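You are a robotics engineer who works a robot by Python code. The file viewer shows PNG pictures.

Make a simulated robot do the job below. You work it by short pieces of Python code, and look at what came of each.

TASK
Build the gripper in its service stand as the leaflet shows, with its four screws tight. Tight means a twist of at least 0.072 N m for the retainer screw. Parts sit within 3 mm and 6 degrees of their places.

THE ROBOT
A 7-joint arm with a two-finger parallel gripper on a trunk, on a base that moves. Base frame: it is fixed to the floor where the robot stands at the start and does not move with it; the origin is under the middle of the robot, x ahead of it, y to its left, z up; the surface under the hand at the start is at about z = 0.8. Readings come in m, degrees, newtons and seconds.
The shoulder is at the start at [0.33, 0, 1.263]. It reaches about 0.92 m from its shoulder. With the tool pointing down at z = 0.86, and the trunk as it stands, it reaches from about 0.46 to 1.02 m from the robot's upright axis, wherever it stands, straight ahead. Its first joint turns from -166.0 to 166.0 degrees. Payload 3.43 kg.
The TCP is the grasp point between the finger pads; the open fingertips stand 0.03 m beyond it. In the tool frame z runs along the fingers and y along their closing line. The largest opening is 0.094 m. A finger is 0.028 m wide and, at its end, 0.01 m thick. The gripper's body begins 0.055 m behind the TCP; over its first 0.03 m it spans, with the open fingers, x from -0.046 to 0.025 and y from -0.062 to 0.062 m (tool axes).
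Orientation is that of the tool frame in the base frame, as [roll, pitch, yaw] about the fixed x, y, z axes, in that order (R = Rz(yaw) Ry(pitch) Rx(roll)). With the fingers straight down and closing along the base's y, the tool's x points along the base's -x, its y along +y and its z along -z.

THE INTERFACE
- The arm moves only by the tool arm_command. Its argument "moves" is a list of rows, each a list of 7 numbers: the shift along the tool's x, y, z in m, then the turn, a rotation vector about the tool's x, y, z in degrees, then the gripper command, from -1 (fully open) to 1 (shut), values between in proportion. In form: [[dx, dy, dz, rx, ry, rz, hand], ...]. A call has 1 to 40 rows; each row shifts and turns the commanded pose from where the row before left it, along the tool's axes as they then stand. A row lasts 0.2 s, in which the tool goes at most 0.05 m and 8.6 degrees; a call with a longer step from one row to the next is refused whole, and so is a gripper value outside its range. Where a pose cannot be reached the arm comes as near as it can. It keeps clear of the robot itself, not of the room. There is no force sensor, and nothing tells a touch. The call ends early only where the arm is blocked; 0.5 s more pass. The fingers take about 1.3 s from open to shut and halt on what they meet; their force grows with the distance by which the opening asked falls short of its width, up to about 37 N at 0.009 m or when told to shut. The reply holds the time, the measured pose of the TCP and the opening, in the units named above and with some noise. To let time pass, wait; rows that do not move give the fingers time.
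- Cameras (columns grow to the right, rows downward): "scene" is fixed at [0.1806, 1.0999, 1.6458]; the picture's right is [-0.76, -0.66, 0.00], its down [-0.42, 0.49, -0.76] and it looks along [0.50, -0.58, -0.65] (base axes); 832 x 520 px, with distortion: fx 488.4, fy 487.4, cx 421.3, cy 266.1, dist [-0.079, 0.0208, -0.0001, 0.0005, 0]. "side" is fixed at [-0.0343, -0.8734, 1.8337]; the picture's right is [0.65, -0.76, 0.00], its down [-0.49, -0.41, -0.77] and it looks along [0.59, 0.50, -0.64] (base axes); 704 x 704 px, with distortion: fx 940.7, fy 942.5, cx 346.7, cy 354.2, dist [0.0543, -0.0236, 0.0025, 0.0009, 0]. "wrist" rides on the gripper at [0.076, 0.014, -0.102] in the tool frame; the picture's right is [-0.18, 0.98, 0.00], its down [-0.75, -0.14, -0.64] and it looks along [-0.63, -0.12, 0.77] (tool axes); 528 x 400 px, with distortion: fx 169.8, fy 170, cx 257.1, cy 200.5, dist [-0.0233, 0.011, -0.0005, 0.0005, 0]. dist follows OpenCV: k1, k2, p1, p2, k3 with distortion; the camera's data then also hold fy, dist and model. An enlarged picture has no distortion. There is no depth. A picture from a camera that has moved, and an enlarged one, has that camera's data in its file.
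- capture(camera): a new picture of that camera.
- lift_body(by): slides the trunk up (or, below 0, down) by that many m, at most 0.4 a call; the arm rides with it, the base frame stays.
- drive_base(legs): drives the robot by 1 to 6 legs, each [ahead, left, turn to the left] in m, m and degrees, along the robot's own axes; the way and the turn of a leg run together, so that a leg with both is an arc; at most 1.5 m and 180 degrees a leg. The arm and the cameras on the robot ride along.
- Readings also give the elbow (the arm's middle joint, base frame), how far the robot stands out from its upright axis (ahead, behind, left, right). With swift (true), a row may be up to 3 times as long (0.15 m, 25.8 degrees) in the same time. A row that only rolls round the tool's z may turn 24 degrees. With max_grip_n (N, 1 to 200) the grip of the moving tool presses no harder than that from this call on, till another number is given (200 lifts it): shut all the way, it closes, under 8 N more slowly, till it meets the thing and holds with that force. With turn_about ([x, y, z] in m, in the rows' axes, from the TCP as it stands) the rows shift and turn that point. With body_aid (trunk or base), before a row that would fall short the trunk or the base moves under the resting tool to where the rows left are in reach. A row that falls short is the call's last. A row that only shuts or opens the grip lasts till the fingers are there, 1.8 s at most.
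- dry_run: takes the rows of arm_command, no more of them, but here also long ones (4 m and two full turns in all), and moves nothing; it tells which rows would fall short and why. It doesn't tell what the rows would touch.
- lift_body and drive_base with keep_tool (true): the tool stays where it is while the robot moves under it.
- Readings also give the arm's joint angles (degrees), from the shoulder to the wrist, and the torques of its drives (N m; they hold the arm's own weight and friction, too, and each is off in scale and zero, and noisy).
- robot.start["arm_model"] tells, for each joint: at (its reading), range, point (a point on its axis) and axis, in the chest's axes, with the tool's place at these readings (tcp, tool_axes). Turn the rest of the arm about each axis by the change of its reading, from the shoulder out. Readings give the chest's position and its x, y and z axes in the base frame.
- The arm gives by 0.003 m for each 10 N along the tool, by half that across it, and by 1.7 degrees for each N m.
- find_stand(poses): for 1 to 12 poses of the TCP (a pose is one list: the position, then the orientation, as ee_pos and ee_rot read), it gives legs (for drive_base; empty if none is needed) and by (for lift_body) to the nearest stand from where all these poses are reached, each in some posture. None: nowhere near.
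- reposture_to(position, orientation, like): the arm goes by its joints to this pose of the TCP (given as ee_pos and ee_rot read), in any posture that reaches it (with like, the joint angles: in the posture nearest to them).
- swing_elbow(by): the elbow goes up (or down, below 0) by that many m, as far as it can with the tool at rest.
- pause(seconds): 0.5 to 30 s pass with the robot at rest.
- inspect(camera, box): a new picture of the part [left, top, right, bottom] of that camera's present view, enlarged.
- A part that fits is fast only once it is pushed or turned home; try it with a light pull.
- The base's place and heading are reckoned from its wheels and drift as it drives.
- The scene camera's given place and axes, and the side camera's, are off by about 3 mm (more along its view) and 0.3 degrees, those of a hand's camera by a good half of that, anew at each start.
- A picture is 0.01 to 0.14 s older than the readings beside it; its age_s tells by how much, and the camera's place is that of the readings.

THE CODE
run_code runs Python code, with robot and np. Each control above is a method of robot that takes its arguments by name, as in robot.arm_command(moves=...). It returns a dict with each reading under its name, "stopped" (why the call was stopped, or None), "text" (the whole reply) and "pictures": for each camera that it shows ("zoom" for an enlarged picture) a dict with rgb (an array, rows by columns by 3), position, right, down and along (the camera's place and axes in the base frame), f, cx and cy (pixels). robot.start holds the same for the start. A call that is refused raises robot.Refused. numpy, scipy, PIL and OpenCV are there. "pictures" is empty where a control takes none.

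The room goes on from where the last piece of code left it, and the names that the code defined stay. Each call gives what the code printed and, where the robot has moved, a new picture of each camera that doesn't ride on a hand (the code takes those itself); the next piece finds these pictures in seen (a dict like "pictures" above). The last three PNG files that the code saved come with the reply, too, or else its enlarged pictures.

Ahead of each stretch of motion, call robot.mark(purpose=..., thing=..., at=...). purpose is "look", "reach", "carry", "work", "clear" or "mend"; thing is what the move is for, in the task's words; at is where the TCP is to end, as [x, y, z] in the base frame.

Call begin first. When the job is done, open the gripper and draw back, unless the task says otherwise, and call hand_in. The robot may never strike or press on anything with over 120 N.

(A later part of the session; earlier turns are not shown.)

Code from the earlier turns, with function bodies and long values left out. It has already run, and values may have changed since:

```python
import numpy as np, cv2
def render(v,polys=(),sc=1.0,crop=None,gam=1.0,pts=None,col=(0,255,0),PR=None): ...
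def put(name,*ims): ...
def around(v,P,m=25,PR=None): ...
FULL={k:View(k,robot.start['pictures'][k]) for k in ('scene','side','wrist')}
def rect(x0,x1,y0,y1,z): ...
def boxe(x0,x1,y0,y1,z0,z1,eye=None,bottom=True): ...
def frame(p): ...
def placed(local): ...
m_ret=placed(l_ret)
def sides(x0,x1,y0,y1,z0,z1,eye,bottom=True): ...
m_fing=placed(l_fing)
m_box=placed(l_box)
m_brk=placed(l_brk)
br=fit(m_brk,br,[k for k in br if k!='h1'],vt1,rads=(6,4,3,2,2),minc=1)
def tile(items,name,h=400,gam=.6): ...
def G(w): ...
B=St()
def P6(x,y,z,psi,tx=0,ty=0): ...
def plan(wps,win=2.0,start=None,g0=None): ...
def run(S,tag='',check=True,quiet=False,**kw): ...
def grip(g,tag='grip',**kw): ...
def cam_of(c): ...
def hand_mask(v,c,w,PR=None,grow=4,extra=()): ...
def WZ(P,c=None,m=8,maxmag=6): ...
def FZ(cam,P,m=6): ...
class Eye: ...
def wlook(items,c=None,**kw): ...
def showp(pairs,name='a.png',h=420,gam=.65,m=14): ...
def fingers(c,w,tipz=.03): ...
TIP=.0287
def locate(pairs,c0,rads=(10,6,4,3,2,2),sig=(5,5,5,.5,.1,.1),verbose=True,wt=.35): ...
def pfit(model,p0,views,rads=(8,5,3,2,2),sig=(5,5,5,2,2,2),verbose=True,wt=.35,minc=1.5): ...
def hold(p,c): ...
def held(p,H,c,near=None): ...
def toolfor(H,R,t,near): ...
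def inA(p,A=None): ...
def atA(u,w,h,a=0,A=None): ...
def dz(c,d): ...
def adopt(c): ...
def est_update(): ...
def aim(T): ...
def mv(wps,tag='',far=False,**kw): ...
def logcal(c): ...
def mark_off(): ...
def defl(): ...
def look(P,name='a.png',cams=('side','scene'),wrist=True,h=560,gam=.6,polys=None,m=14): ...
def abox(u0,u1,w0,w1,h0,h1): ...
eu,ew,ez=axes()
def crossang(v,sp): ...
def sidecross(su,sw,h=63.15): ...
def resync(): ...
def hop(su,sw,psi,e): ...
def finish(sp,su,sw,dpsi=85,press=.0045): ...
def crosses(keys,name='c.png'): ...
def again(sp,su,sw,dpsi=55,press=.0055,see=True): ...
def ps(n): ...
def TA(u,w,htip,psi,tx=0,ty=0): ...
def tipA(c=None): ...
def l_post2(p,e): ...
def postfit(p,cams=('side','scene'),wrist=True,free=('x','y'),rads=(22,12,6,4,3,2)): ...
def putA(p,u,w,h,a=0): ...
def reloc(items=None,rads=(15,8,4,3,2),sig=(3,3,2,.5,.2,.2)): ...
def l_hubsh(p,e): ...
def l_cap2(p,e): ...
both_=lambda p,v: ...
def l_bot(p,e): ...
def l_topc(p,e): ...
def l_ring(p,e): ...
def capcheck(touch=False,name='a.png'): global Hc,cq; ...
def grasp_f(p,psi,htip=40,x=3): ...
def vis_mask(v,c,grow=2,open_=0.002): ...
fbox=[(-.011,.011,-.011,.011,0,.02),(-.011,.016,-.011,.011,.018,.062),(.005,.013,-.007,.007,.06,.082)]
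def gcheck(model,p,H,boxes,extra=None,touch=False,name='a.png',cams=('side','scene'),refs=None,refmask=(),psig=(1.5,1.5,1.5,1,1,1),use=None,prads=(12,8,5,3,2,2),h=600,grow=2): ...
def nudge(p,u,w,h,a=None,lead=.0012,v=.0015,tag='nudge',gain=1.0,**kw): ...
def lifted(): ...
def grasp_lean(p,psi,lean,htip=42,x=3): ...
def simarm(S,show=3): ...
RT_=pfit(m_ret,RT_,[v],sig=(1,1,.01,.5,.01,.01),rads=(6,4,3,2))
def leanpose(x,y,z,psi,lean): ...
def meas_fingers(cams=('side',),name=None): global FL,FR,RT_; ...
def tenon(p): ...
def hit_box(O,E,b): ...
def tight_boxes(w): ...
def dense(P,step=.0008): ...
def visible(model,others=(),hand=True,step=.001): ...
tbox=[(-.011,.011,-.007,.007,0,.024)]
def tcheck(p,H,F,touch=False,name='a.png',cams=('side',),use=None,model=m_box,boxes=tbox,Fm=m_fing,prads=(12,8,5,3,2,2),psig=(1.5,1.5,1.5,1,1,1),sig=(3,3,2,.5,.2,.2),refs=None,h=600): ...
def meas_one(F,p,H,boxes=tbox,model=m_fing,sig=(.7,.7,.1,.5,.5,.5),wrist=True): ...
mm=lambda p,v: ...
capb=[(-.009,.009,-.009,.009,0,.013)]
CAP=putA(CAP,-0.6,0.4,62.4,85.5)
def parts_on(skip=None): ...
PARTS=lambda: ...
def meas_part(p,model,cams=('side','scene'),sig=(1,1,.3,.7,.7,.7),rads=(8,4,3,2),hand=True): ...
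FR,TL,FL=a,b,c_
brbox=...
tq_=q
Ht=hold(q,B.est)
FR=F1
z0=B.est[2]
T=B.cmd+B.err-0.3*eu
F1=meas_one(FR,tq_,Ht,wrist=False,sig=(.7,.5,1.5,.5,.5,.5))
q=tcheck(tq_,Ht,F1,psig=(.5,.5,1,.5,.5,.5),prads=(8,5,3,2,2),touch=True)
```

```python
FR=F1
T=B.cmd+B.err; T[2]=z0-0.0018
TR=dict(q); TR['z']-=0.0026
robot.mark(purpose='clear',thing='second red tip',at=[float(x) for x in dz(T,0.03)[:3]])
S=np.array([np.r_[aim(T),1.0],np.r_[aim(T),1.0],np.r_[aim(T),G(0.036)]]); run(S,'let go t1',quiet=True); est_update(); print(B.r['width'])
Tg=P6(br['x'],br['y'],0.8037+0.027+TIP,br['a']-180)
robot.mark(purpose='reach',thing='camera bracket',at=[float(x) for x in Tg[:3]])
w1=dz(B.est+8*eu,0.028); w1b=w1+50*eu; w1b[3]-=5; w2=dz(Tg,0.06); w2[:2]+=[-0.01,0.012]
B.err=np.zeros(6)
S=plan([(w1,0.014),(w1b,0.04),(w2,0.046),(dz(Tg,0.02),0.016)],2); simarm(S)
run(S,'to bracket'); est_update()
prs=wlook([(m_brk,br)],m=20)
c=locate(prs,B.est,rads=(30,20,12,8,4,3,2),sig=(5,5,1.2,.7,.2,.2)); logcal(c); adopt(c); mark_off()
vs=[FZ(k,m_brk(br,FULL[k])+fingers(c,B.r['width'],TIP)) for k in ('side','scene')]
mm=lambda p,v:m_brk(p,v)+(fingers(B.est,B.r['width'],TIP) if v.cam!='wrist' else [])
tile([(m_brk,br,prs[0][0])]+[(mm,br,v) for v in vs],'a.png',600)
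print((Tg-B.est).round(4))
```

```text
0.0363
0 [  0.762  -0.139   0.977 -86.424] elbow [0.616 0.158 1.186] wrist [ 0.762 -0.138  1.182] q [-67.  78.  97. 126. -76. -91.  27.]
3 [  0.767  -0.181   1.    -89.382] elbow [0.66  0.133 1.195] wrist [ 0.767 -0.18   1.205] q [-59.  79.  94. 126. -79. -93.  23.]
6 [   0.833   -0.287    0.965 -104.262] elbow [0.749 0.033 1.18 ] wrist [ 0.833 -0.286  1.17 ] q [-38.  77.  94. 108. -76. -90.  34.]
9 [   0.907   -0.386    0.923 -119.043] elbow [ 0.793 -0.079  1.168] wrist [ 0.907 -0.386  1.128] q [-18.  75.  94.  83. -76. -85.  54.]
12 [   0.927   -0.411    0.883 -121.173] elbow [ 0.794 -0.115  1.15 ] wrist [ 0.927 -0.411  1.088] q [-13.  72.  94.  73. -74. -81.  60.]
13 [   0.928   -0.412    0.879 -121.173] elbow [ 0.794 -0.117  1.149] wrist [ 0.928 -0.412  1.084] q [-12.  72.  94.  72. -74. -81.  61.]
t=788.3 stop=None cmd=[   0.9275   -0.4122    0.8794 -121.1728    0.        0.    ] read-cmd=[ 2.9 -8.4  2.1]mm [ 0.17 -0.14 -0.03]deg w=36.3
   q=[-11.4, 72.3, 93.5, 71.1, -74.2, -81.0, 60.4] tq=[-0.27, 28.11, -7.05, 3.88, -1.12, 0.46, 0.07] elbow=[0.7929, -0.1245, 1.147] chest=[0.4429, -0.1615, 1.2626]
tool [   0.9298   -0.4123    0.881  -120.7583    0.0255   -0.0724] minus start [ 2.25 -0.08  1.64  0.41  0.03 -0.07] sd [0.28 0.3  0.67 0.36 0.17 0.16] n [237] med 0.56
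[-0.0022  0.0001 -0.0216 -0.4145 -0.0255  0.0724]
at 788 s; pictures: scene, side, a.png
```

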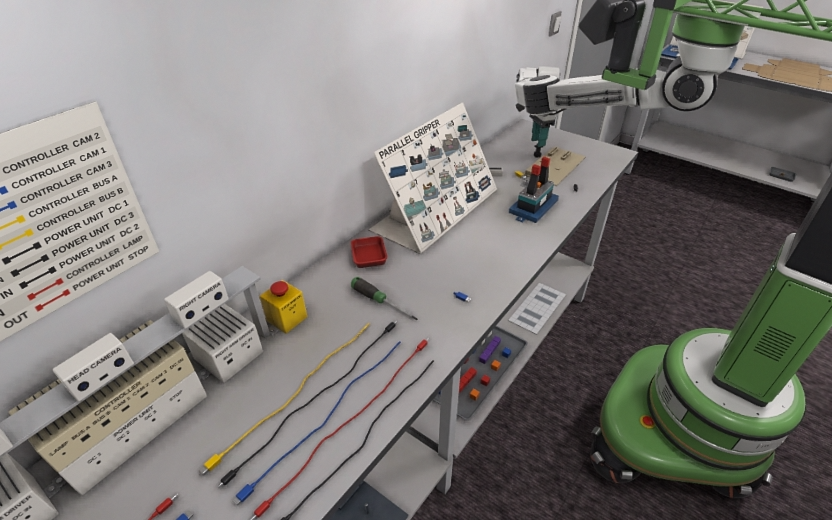

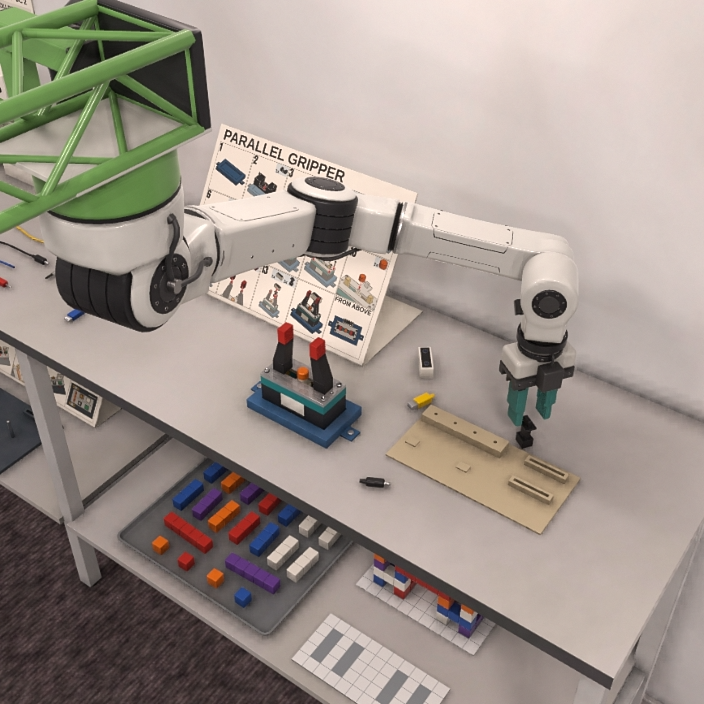

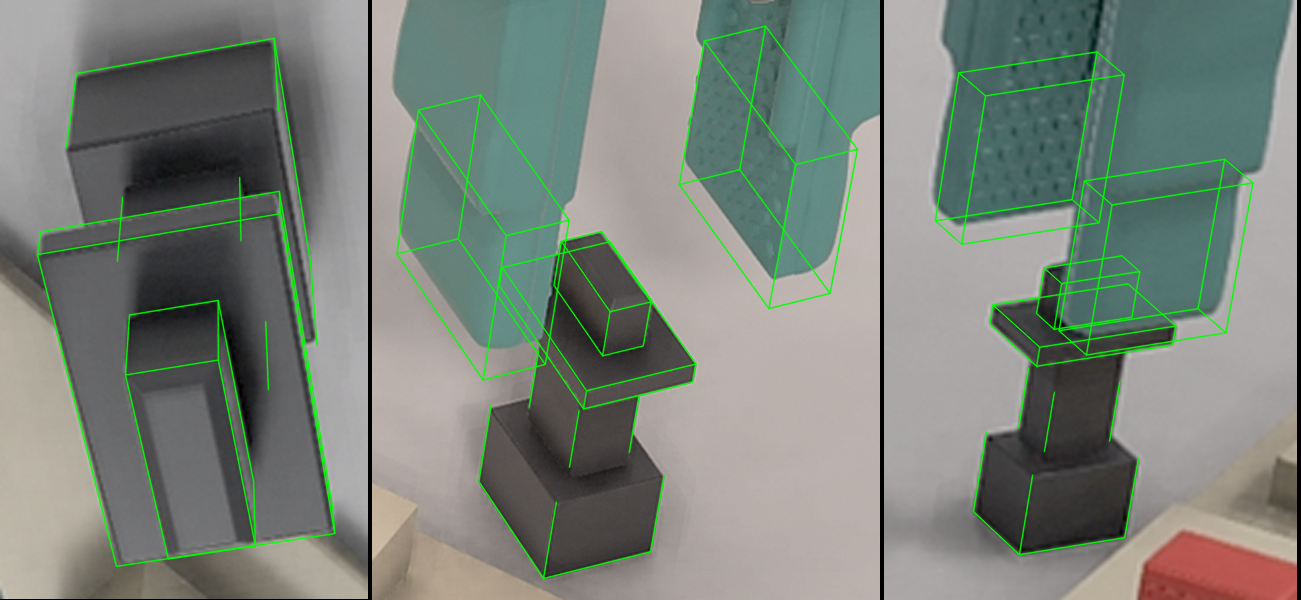

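```python
PARTS=lambda:[(FL,fbox),(FR,fbox),(TL,tbox),(TR,tbox),(CAP,capb)]
FR,i1=meas_part(FR,m_fing); TR,i2=meas_part(TR,m_box,sig=(1,1,1,1,1,1)); FL,i3=meas_part(FL,m_fing); TL,_=meas_part(TL,m_box,sig=(1,1,1,1,1,1))
RT_,i4=meas_part(RT_,m_ret,sig=(1,1,.01,.5,.01,.01),rads=(6,4,3,2))
print('FR',inA(FR),'TR',inA(TR),'\nFL',inA(FL),'TL',inA(TL),'\nret',inA(RT_))
def l_tab(p,e):
    a,b,H,ch=p['pl']/2,p['pw']/2,p['ph'],p['ch']
    return sides(-a,a,-b,b,0.0005,H-ch,e,bottom=False)+rect(-a+ch,a-ch,-b+ch,b-ch,H)
m_tab=placed(l_tab)
R_,t_=frame(RT_); t_=t_+R_@np.array([0,RT_['py'],RT_['H']])
TB=dict(x=t_[0],y=t_[1],z=t_[2],a=RT_['a'],pl=.0116,pw=.0079,ph=.011,ch=.001); print(inA(TB))
vs=[FZ(k,m_tab(TB,FULL[k])) for k in('side','scene')]
for v in vs: v.m=None
mt=visible(m_tab,parts_on(),step=.0005)
TBf=pfit(mt,TB,vs,sig=(.7,.7,.1,.1,.01,.01),rads=(6,4,3,2)); print(inA(TBf)); tile([(mt,TBf,v) for v in vs],'b.png',500)
T=dz(Tg,-0.001)
mv([(dz(T,0.012),0.006),(dz(T,0.005),0.007),(T,0.004)],'down on bracket',win=1.5,quiet=True)
prs=wlook([(m_brk,br)],m=14)
c=locate(prs,B.est,rads=(15,8,4,3,2),sig=(2,2,1,.5,.1,.1)); logcal(c); adopt(c); mark_off(); print((Tg-B.est).round(4))
look(m_brk(br,FULL['side'])+fingers(c,B.r['width'],TIP),'a.png',polys=fingers(c,B.r['width'],TIP))
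```

```text
FR [  39.14    0.26   59.8  -179.8    -0.3    -0.05] TR [ 30.01  -0.12 122.01  90.79   0.08  -0.57] 
FL [-40.47   0.43  59.98   0.19  -0.29  -0.03] TL [-31.4    0.65 122.    90.99   0.34  -0.18] 
ret [-0.83  0.41 53.04 -0.26 -0.04 -0.04]
[-0.64 41.45 58.87 -0.26  0.    0.  ]
part [  0.8013  -0.1046   0.8726 -85.7667   0.       0.    ] minus start [ 0.11 -0.23  0.01 -0.    0.    0.  ] sd [0.33 0.56 0.1  0.1  0.01 0.01] n [0, 99] med 0.90
[-0.4  41.54 58.88 -0.26  0.    0.  ]
tool [   0.929    -0.4113    0.8584 -121.3886   -0.0043   -0.0229] minus start [ 1.53  0.91  0.05 -0.22 -0.   -0.02] sd [0.21 0.22 0.49 0.28 0.09 0.09] n [233] med 0.59
[-0.0015 -0.0009  0.001   0.2158  0.0043  0.0229]
Traceback (most recent call last):
  File "code237", line 19, in <module>
    look(m_brk(br,FULL['side'])+fingers(c,B.r['width'],TIP),'a.png',polys=fingers(c,B.r['width'],TIP))
    ~~~~^^^^^^^^^^^^^^^^^^^^^^^^^^^^^^^^^^^^^^^^^^^^^^^^^^^^^^^^^^^^^^^^^^^^^^^^^^^^^^^^^^^^^^^^^^^^^^
  File "code46", line 6, in look
    c=np.clip(around(v,P,m),0,[*v.rgb.shape[1::-1]]*2); ims.append(render(v,polys(v) if polys else [],h/(c[3]-c[1]),c,gam))
                                                                            ~~~~~^^^
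TypeError: 'list' object is not callable
at 790 s; pictures: scene, side, b.png
```

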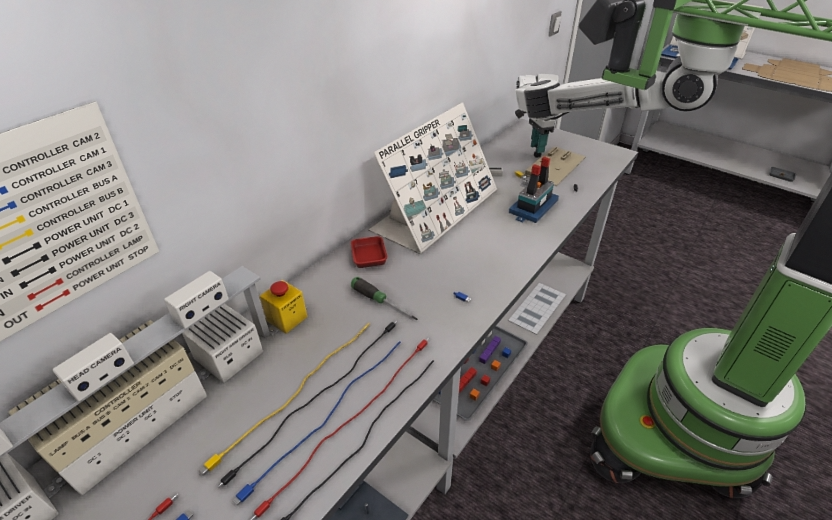

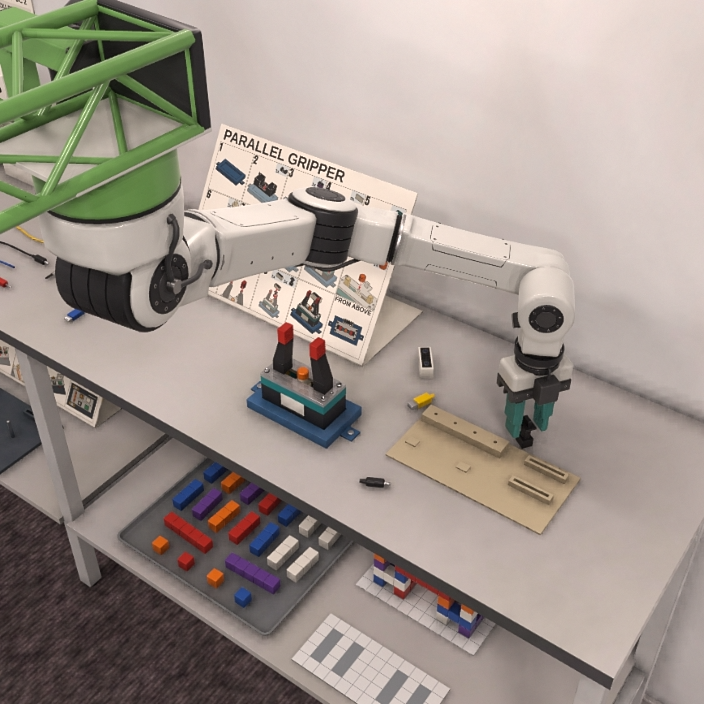

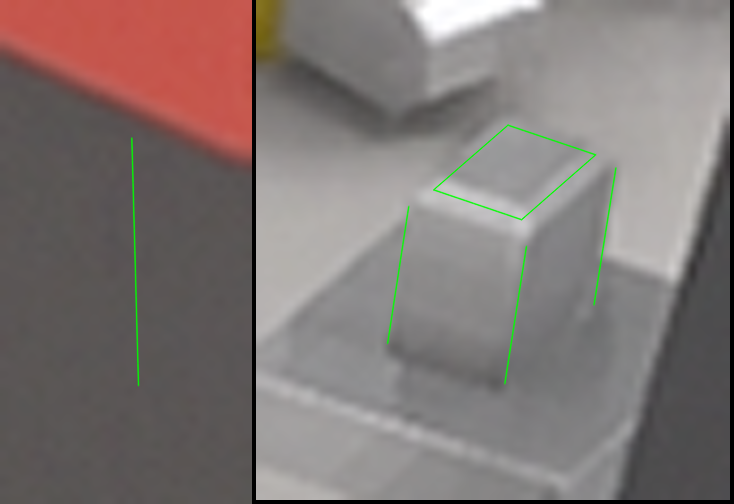

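```python
grip(1.0)
def l_brk2(p,e):
    L,W,h1,h2,h3,H=p['L']/2,p['W']/2,p['h1'],p['h2'],p['h3'],p['H']; pl,pw,tl,tw=p['pl']/2,p['pw']/2,p['tl']/2,p['tw']/2
    return boxe(-L,L,-W,W,0,h1,e)+boxe(-pl,pl,-pw,pw,h2,h3,e)+sides(-tl,tl,-tw,tw,h3+.0005,H-.001,e,bottom=False)+rect(-tl+.001,tl-.001,-tw+.001,tw-.001,H)
m_brk2=placed(l_brk2)
def selfb(p,s=.0006):
    return [(-p['nl']/2,p['nl']/2,-p['nw']/2,p['nw']/2,p['h1']+s,p['h2']-s),(-p['pl']/2+s,p['pl']/2-s,-p['pw']/2+s,p['pw']/2-s,p['h2']+s,p['h3']-s),(-p['tl']/2+s,p['tl']/2-s,-p['tw']/2+s,p['tw']/2-s,p['h3'],p['H']-.0012)]
def m_brks(p,v): return visible(m_brk2,[(p,selfb(p))],hand=False)(p,v)
vs=[WZ(m_brk(br,Eye(cam_of(B.est)[0])),m=14)]+[FZ(k,m_brk(br,FULL[k])) for k in('side','scene')]
for v in vs: v.m=None
m_=visible(m_brks)
bq=pfit(m_,br,vs,sig=(1.5,1.5,.5,1,1,1),rads=(14,10,6,4,3,2))
Hb=hold(bq,B.est); print(Hb[1]*1000)
tile([(m_,bq,v) for v in vs],'a.png',650)
```

```text
t=790.9 stop=None cmd=[   0.929    -0.4113    0.8584 -121.5873   -0.0255    0.0724] read-cmd=[-1.4 -8.4 -1.5]mm [ 0.09 -0.2  -0.05]deg w=17.1
   q=[-11.0, 70.1, 94.1, 69.2, -72.7, -79.2, 61.8] tq=[-0.1, 27.84, -7.22, 3.83, -1.3, 0.34, 0.01] elbow=[0.7908, -0.1268, 1.1336] chest=[0.4428, -0.1614, 1.2626]
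part [ 0.9284 -0.4131  0.8042 59.3242 -0.1947  0.3962] minus start [ 0.93 -0.87  0.28  0.5  -0.19  0.4 ] sd [0.13 0.12 0.1  0.3  0.17 0.23] n [202, 190, 153] med 0.46
[-1.8425  0.4032 54.2549]
at 791 s; pictures: scene, side, a.png
```

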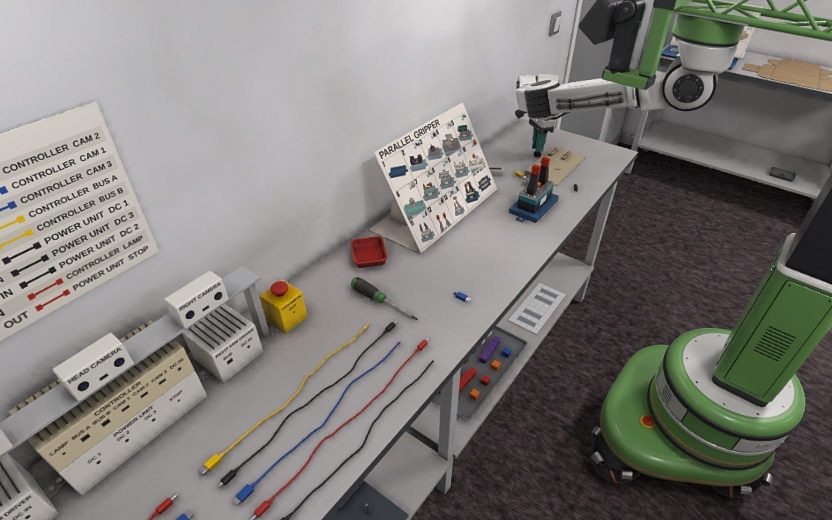

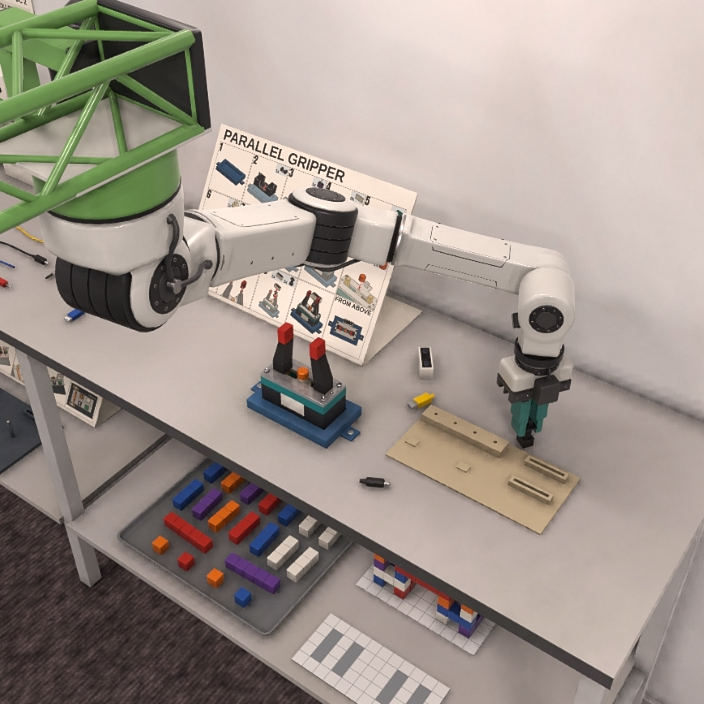

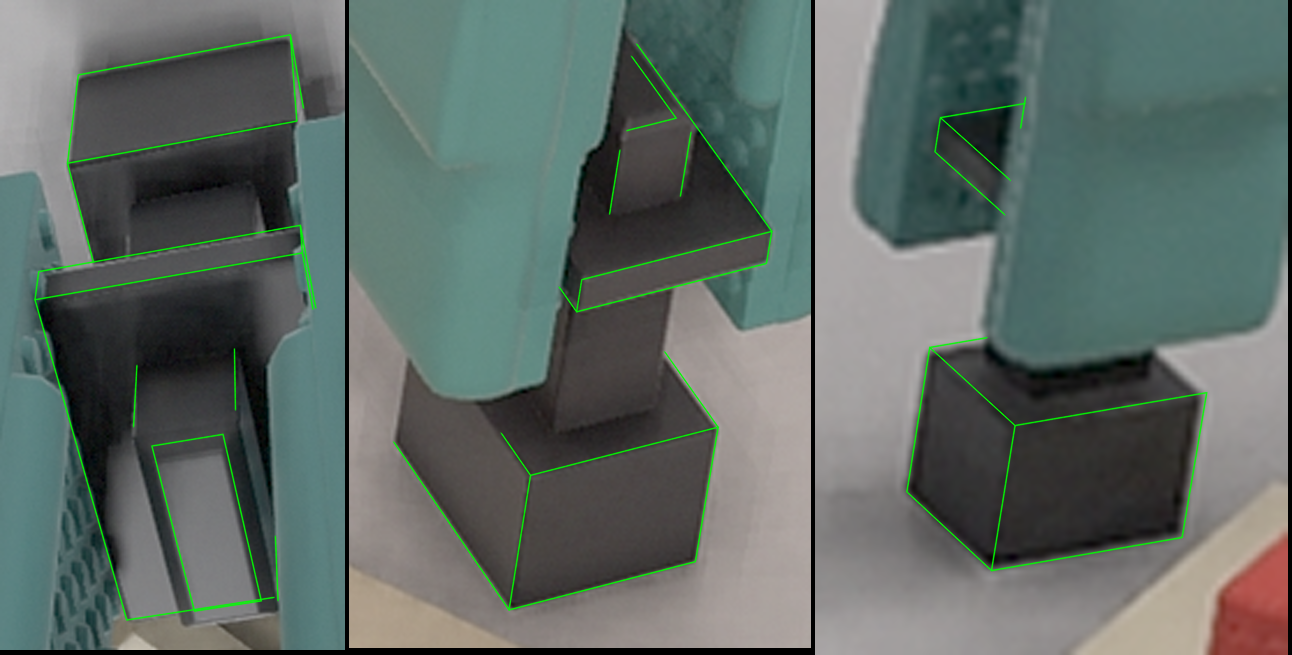

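```python
bu,bw=-0.55,41.45
T=toolfor(Hb,*atA(bu,bw,76.5,179.75),-85); print(T)
robot.mark(purpose='carry',thing='camera bracket onto the retainer tab',at=[float(x) for x in dz(T,-0.0176)[:3]])
Tc=T+2.5*ew
w1=dz(B.est,0.05); w1[0]-=0.008; w2=dz(Tc+90*eu+32*ew,0.012); w2[3]=-92; w3=dz(Tc+14*ew+6*eu,0.012)
mv([(w1,0.025),(w2,0.046),(w3,0.035),(dz(Tc,0.003),0.009),(Tc,0.004)],'bracket to tab',far=True)
OCC=PARTS()
def bcheck(touch=False,psig=(1,1,1,.5,.5,.5),prads=(8,5,3,2,2),sig=(3,3,2,.5,.2,.2),use=(0,1,2)):
    exp=B.cmd+B.err; B.est=exp.copy()
    if touch: B.est[2]+=max(defl()[2],0)/1000
    oth=lambda:PARTS()+[(held(bq,Hb,B.est),brbox)]
    mr=visible(m_ret,oth,step=.002); mtb=visible(m_tab,oth,step=.0006)
    e=Eye(cam_of(B.est)[0]); prs=[(WZ(m(p,e),m=12),mm,p) for m,mm,p in((m_ret,mr,RT_),(m_fing,visible(m_fing,lambda:[x for x in oth() if x[0] is not FR]),FR),(m_fing,visible(m_fing,lambda:[x for x in oth() if x[0] is not FL]),FL))]
    P=[abox(-16,16,25,56,53,72)]; P=P if np.ndim(P[0])==2 else P[0]
    prs.append((WZ(P,m=6),lambda p,v:mr(RT_,v)+mtb(TB,v),None))
    for v,_,_ in prs: v.m=hand_mask(v,B.est,B.r['width'],grow=3)
    c=B.est
    for rads in((20,12,6),(4,3,2)): c=locate(prs,c,rads=rads,sig=sig,verbose=rads[0]==4); B.est=c
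    if touch: print('pressed back by',((c-exp)[:3]*1000).round(2))
    else: logcal(c); adopt(c); mark_off()
    hp=held(bq,Hb,c); P=m_brk2(hp,FULL['side'])+m_tab(TB,FULL['side'])
    vs=[WZ(P,m=10)]+[FZ(k,P) for k in('scene','side')]
    for v in vs: v.m=None
    mv_=visible(m_brks,PARTS())
    q=pfit(mv_,hp,[vs[i] for i in use],sig=psig,rads=prads); print('part',inA(q),'by hand',inA(hp))
    ims=[]
    for v in vs:
        cr=around(v,P,25); sc=650/(cr[3]-cr[1]); ims.append(render(v,mv_(q,v)+mtb(TB,v)+mr(RT_,v),sc,cr,.6))
    put('a.png',*ims); B.vs=vs; B.prs=prs
    return q
q=bcheck(sig=(5,5,3,.5,.2,.2),use=(0,)); showp([(v,m,p) for v,m,p in B.prs],'b.png')
```

```text
[  0.8009  -0.103    0.9445 -86.4663   0.3903   0.2024]
t=794.4 stop=None cmd=[  0.8034  -0.1028   0.9445 -86.4663   0.3903   0.2024] read-cmd=[-0.9 -9.1 -1.5]mm [ 0.17  0.   -0.08]deg w=17.1
   q=[-66.6, 77.3, 100.0, 116.1, -74.1, -87.2, 36.1] tq=[-0.61, 20.18, -7.0, 3.22, -1.14, 0.41, 0.09] elbow=[0.6145, 0.1596, 1.1768] chest=[0.4436, -0.1628, 1.2633]
tool [  0.8011  -0.1038   0.9441 -85.8977   0.2612  -0.0048] minus start [-0.02  0.03 -0.03  0.02  0.01 -0.01] sd [0.19 0.18 0.3  0.12 0.11 0.13] n [214, 0, 226, 89] med 0.43
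part [ 0.8016 -0.1057  0.8898 94.7429 -0.2007  0.3095] minus start [ 0.   -0.32 -0.08 -0.07 -0.    0.17] sd [0.13 0.28 0.55 0.31 0.18 0.24] n [202] med 0.56
part [   0.71   41.75   76.08 -179.75   -0.2     0.31] by hand [   0.38   41.77   76.16 -179.68   -0.2     0.14]
at 794 s; pictures: scene, side, a.png, b.png
```

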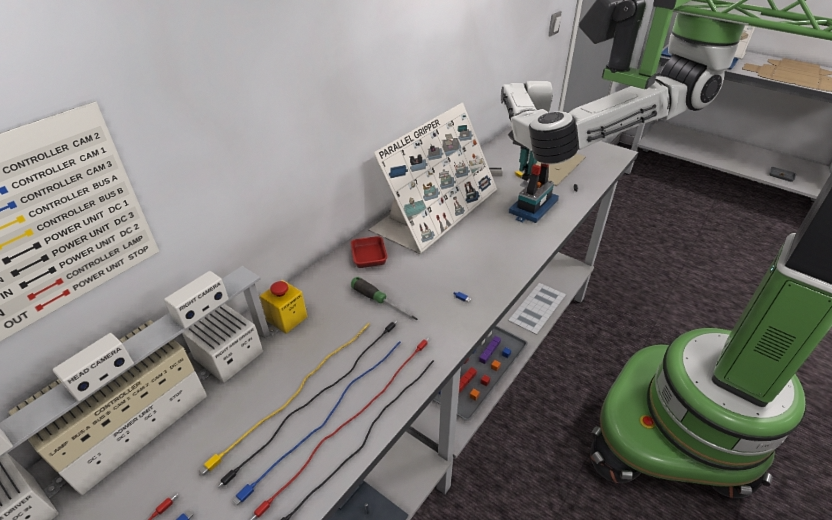

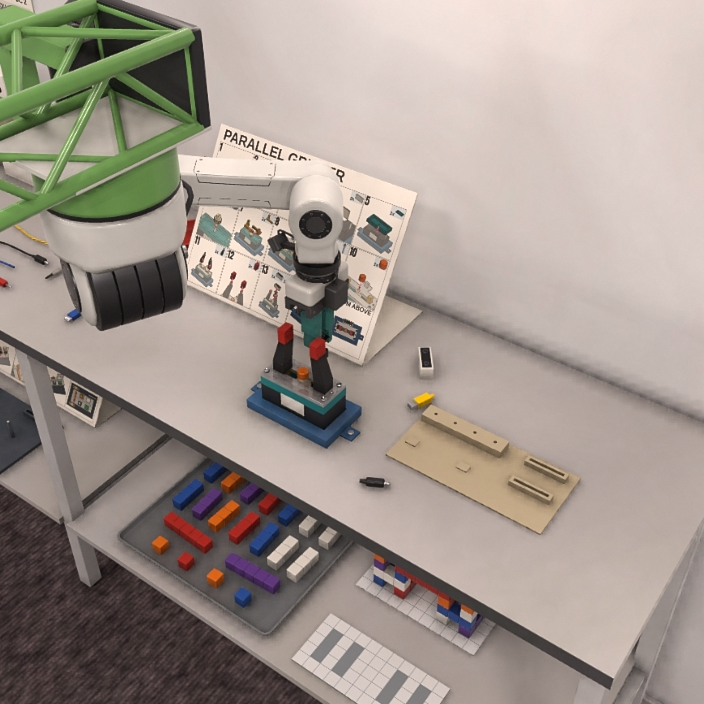

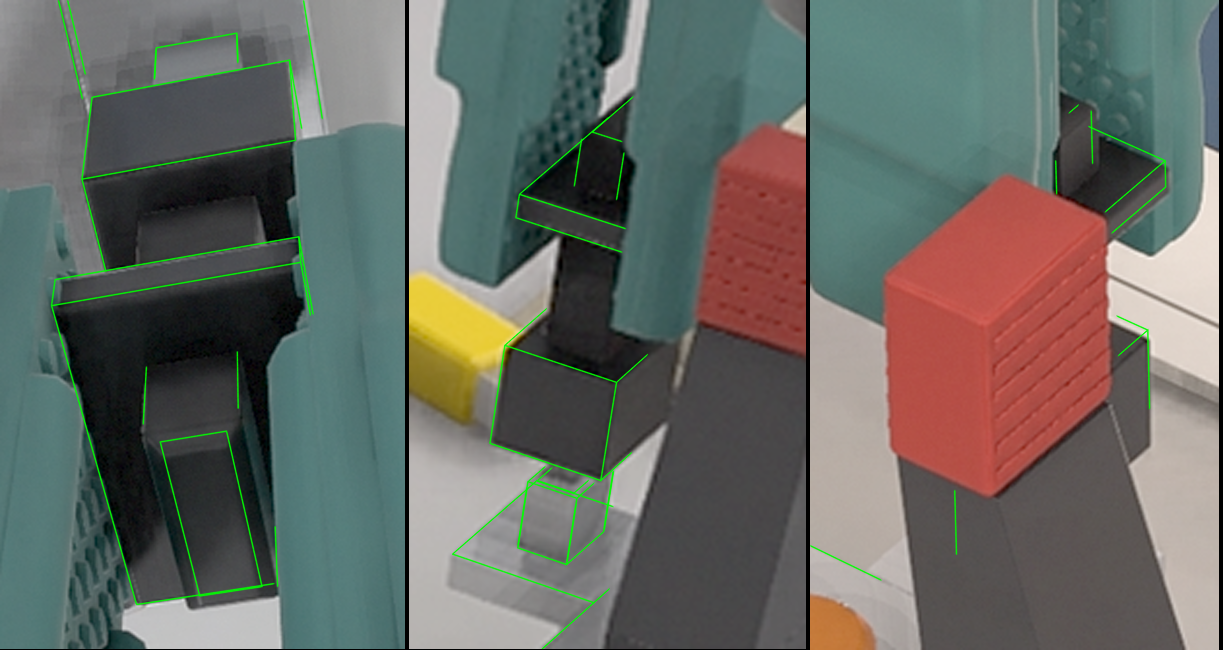

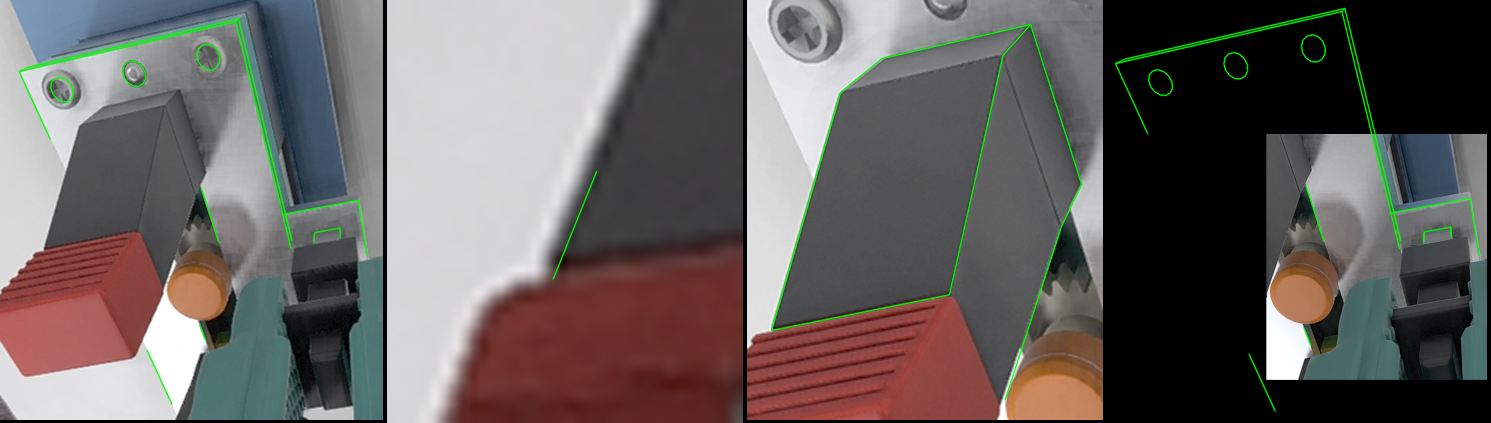

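```python
m_=visible(m_brks,PARTS()); q=pfit(m_,q,B.vs,sig=(1,1,1,.5,.5,.5),rads=(5,3,2,2)); print(inA(q))
bq=q; Hb=hold(q,B.est)
nudge(bq,bu,bw,72.0,179.75,v=.0015,gain=.9)
q=bcheck(psig=(.5,.5,.5,.5,.5,.5),prads=(5,3,2,2))
```

```text
part [ 0.8016 -0.106   0.8893 94.6137 -0.1313  0.2248] minus start [-0.07 -0.25 -0.47 -0.13  0.07 -0.08] sd [0.12 0.14 0.15 0.3  0.18 0.2 ] n [200, 176, 72] med 0.45
[   0.95   41.66   75.61 -179.88   -0.13    0.22]
t=795.6 stop=None cmd=[  0.8008  -0.1025   0.9405 -86.8363   0.3903   0.2024] read-cmd=[ 1.5 -8.4 -2. ]mm [ 0.24 -0.09 -0.18]deg w=17.1
   q=[-67.0, 77.0, 100.3, 116.0, -73.7, -86.8, 36.8] tq=[-0.15, 20.64, -6.77, 3.18, -1.15, 0.19, 0.03] elbow=[0.6127, 0.1557, 1.176] chest=[0.4436, -0.1629, 1.2633]
tool [  0.8012  -0.1031   0.9407 -86.203    0.0183  -0.1156] minus start [ 0.05  0.07  0.14 -0.03 -0.03  0.01] sd [0.2  0.19 0.3  0.13 0.11 0.13] n [205, 0, 226, 70] med 0.43
part [ 0.8017 -0.1055  0.8859 94.2628 -0.1648  0.4706] minus start [-0.06 -0.04 -0.09 -0.04  0.06 -0.  ] sd [0.12 0.14 0.15 0.3  0.18 0.2 ] n [202, 176, 60] med 0.51
part [  0.49  41.79  72.16 179.77  -0.16   0.47] by hand [  0.45  41.85  72.25 179.81  -0.22   0.48]
at 796 s; pictures: scene, side, a.png
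```

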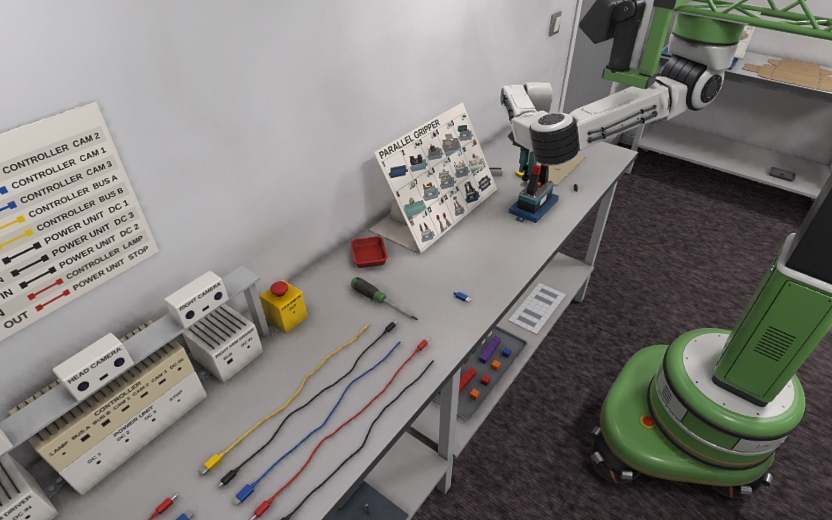

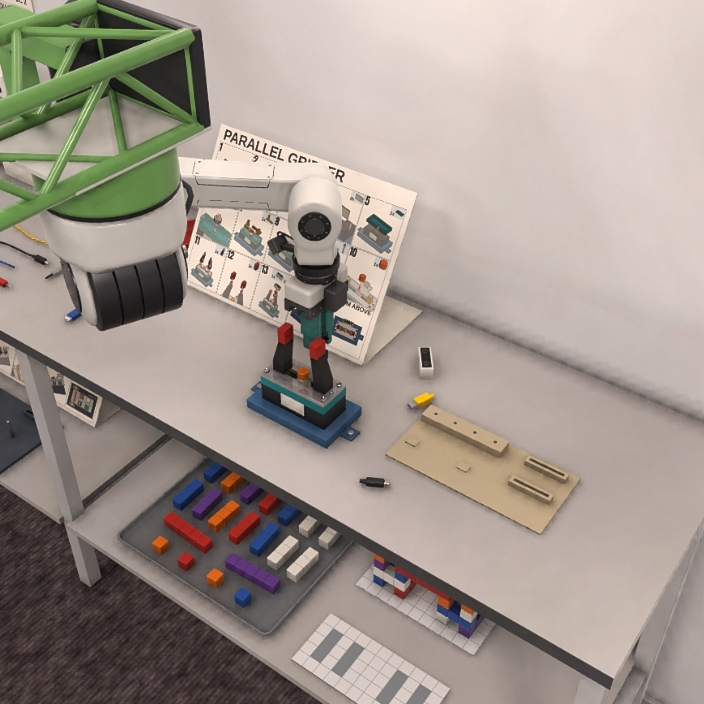

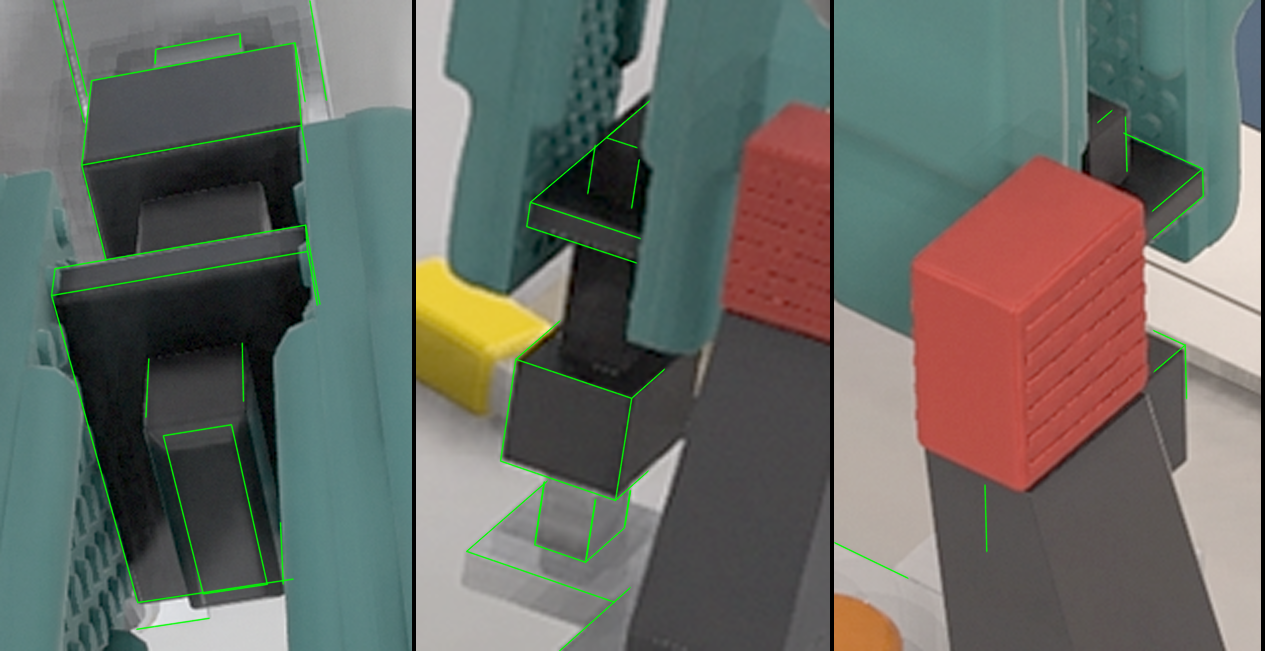

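```python
T=B.est-1.05*eu-0.35*ew
mv([(dz(T,-0.0007),0.0006),(dz(T,-0.003),0.001),(dz(T,-0.007),0.0015)],'bracket down',win=1)
print(defl().round(1)); q=bcheck(touch=True,psig=(.5,.5,.5,.5,.5,.5),prads=(5,3,2,2))
```

```text
t=797.8 stop=None cmd=[  0.8007  -0.1021   0.9337 -86.8363   0.3903   0.2024] read-cmd=[ 0.4 -8.1 -2.1]mm [ 0.24 -0.28 -0.4 ]deg w=17.1
   q=[-67.4, 76.5, 101.0, 115.9, -72.8, -86.3, 37.0] tq=[-0.95, 20.33, -6.07, 3.61, -1.66, -0.17, 0.12] elbow=[0.6106, 0.1575, 1.1712] chest=[0.4436, -0.1628, 1.2633]
[ 0.3  0.3  0.8 -0.  -0.1 -0.2]
tool [  0.8004  -0.1014   0.9344 -86.017   -0.1497  -0.2471] minus start [ 0.06  0.09  0.07  0.03 -0.    0.02] sd [0.19 0.18 0.32 0.13 0.12 0.13] n [196, 0, 226, 46] med 0.44
pressed back by [-0.35  0.67  0.68]
part [ 0.801  -0.104   0.8794 94.3587 -0.3554  0.6049] minus start [-0.03 -0.1  -0.28 -0.13 -0.02 -0.05] sd [0.11 0.17 0.17 0.3  0.17 0.22] n [193, 181, 44] med 0.65
part [ -1.03  41.29  65.65 179.86  -0.36   0.6 ] by hand [ -1.12  41.33  65.93 179.99  -0.34   0.65]
at 798 s; pictures: scene, side, a.png
```

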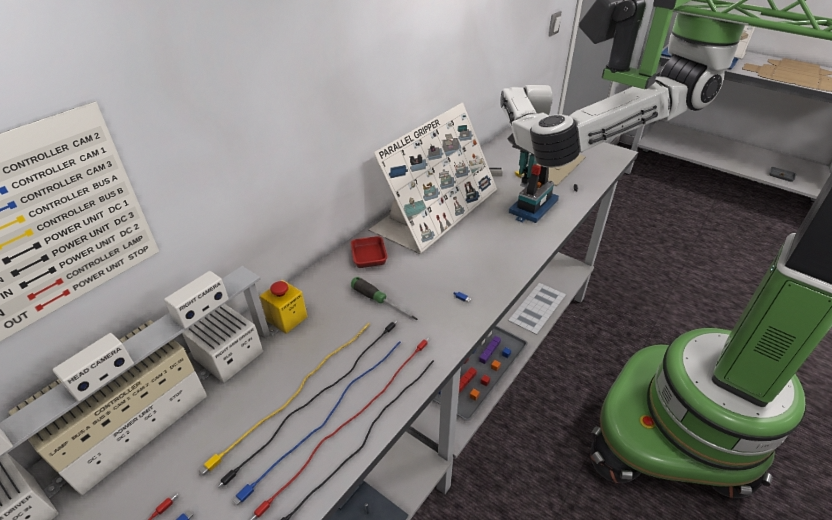

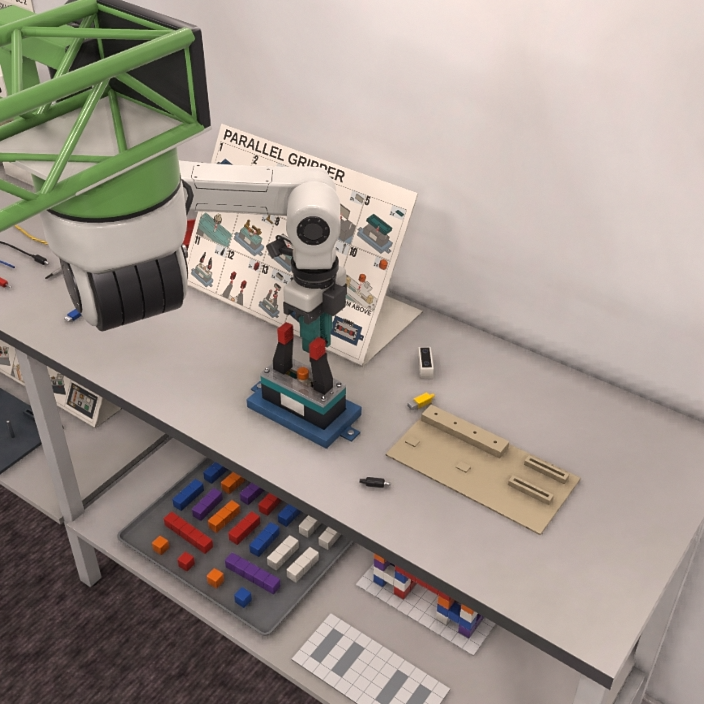

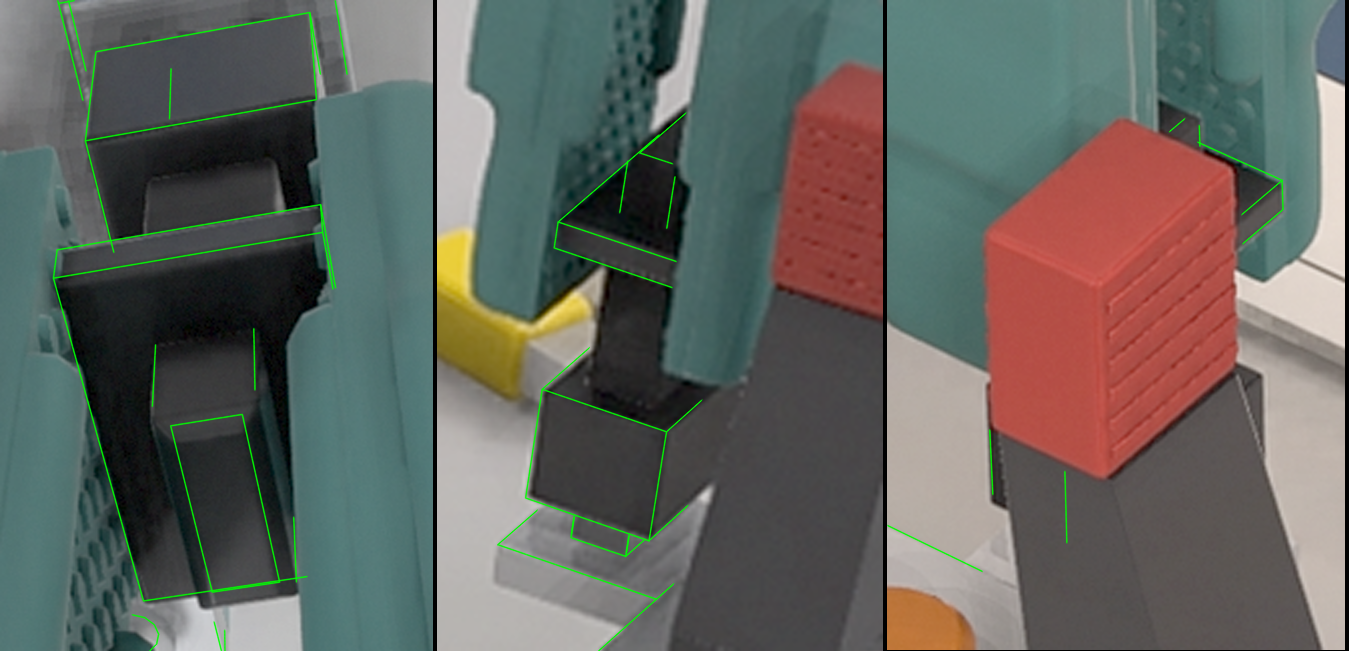

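```python
adopt(B.est); mark_off()
T=B.est+0.35*eu+0.2*ew
robot.mark(purpose='work',thing='press camera bracket home',at=[float(x) for x in dz(T,-0.0068)[:3]])
mv([(dz(T,-0.004),0.0018),(dz(T,-0.0128),0.0018)],'bracket home',win=1)
print(defl().round(1)); q=bcheck(touch=True,psig=(.5,.5,1,.5,.5,.5),prads=(6,4,3,2,2))
r_,i4=meas_part(RT_,m_ret,sig=(1,1,.5,.5,1,.5),rads=(8,6,4,3,2)); print('ret',inA(r_))
```

```text
t=799.7 stop=None cmd=[  0.8006  -0.1017   0.9216 -86.8363   0.3903   0.2024] read-cmd=[ 1.  -7.3  4.4]mm [ 0.34 -0.19 -0.19]deg w=17.1
   q=[-67.3, 75.9, 101.7, 115.3, -72.1, -86.0, 37.2] tq=[0.09, 16.43, -0.34, 1.53, 0.51, 0.43, 0.03] elbow=[0.6109, 0.155, 1.1658] chest=[0.4429, -0.1611, 1.2647]
[-0.9  1.2  6.5  0.1  0.   0.3]
tool [  0.8008  -0.1017   0.9279 -86.097   -0.1251  -0.1524] minus start [0.05 0.05 0.02 0.02 0.   0.04] sd [0.18 0.17 0.33 0.14 0.12 0.13] n [205, 0, 227, 47] med 0.45
pressed back by [0.24 0.07 6.25]
part [ 0.8014 -0.1042  0.8726 94.2738 -0.3245  0.608 ] minus start [-0.   -0.09 -0.47 -0.14 -0.08 -0.01] sd [0.12 0.18 0.21 0.31 0.18 0.23] n [198, 172, 24] med 0.82
part [ -0.76  41.67  58.91 179.78  -0.32   0.61] by hand [ -0.85  41.68  59.38 179.92  -0.25   0.62]
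ret [-0.91 -0.19 53.07 -0.05 -0.17 -0.06]
at 800 s; pictures: scene, side, a.png
```

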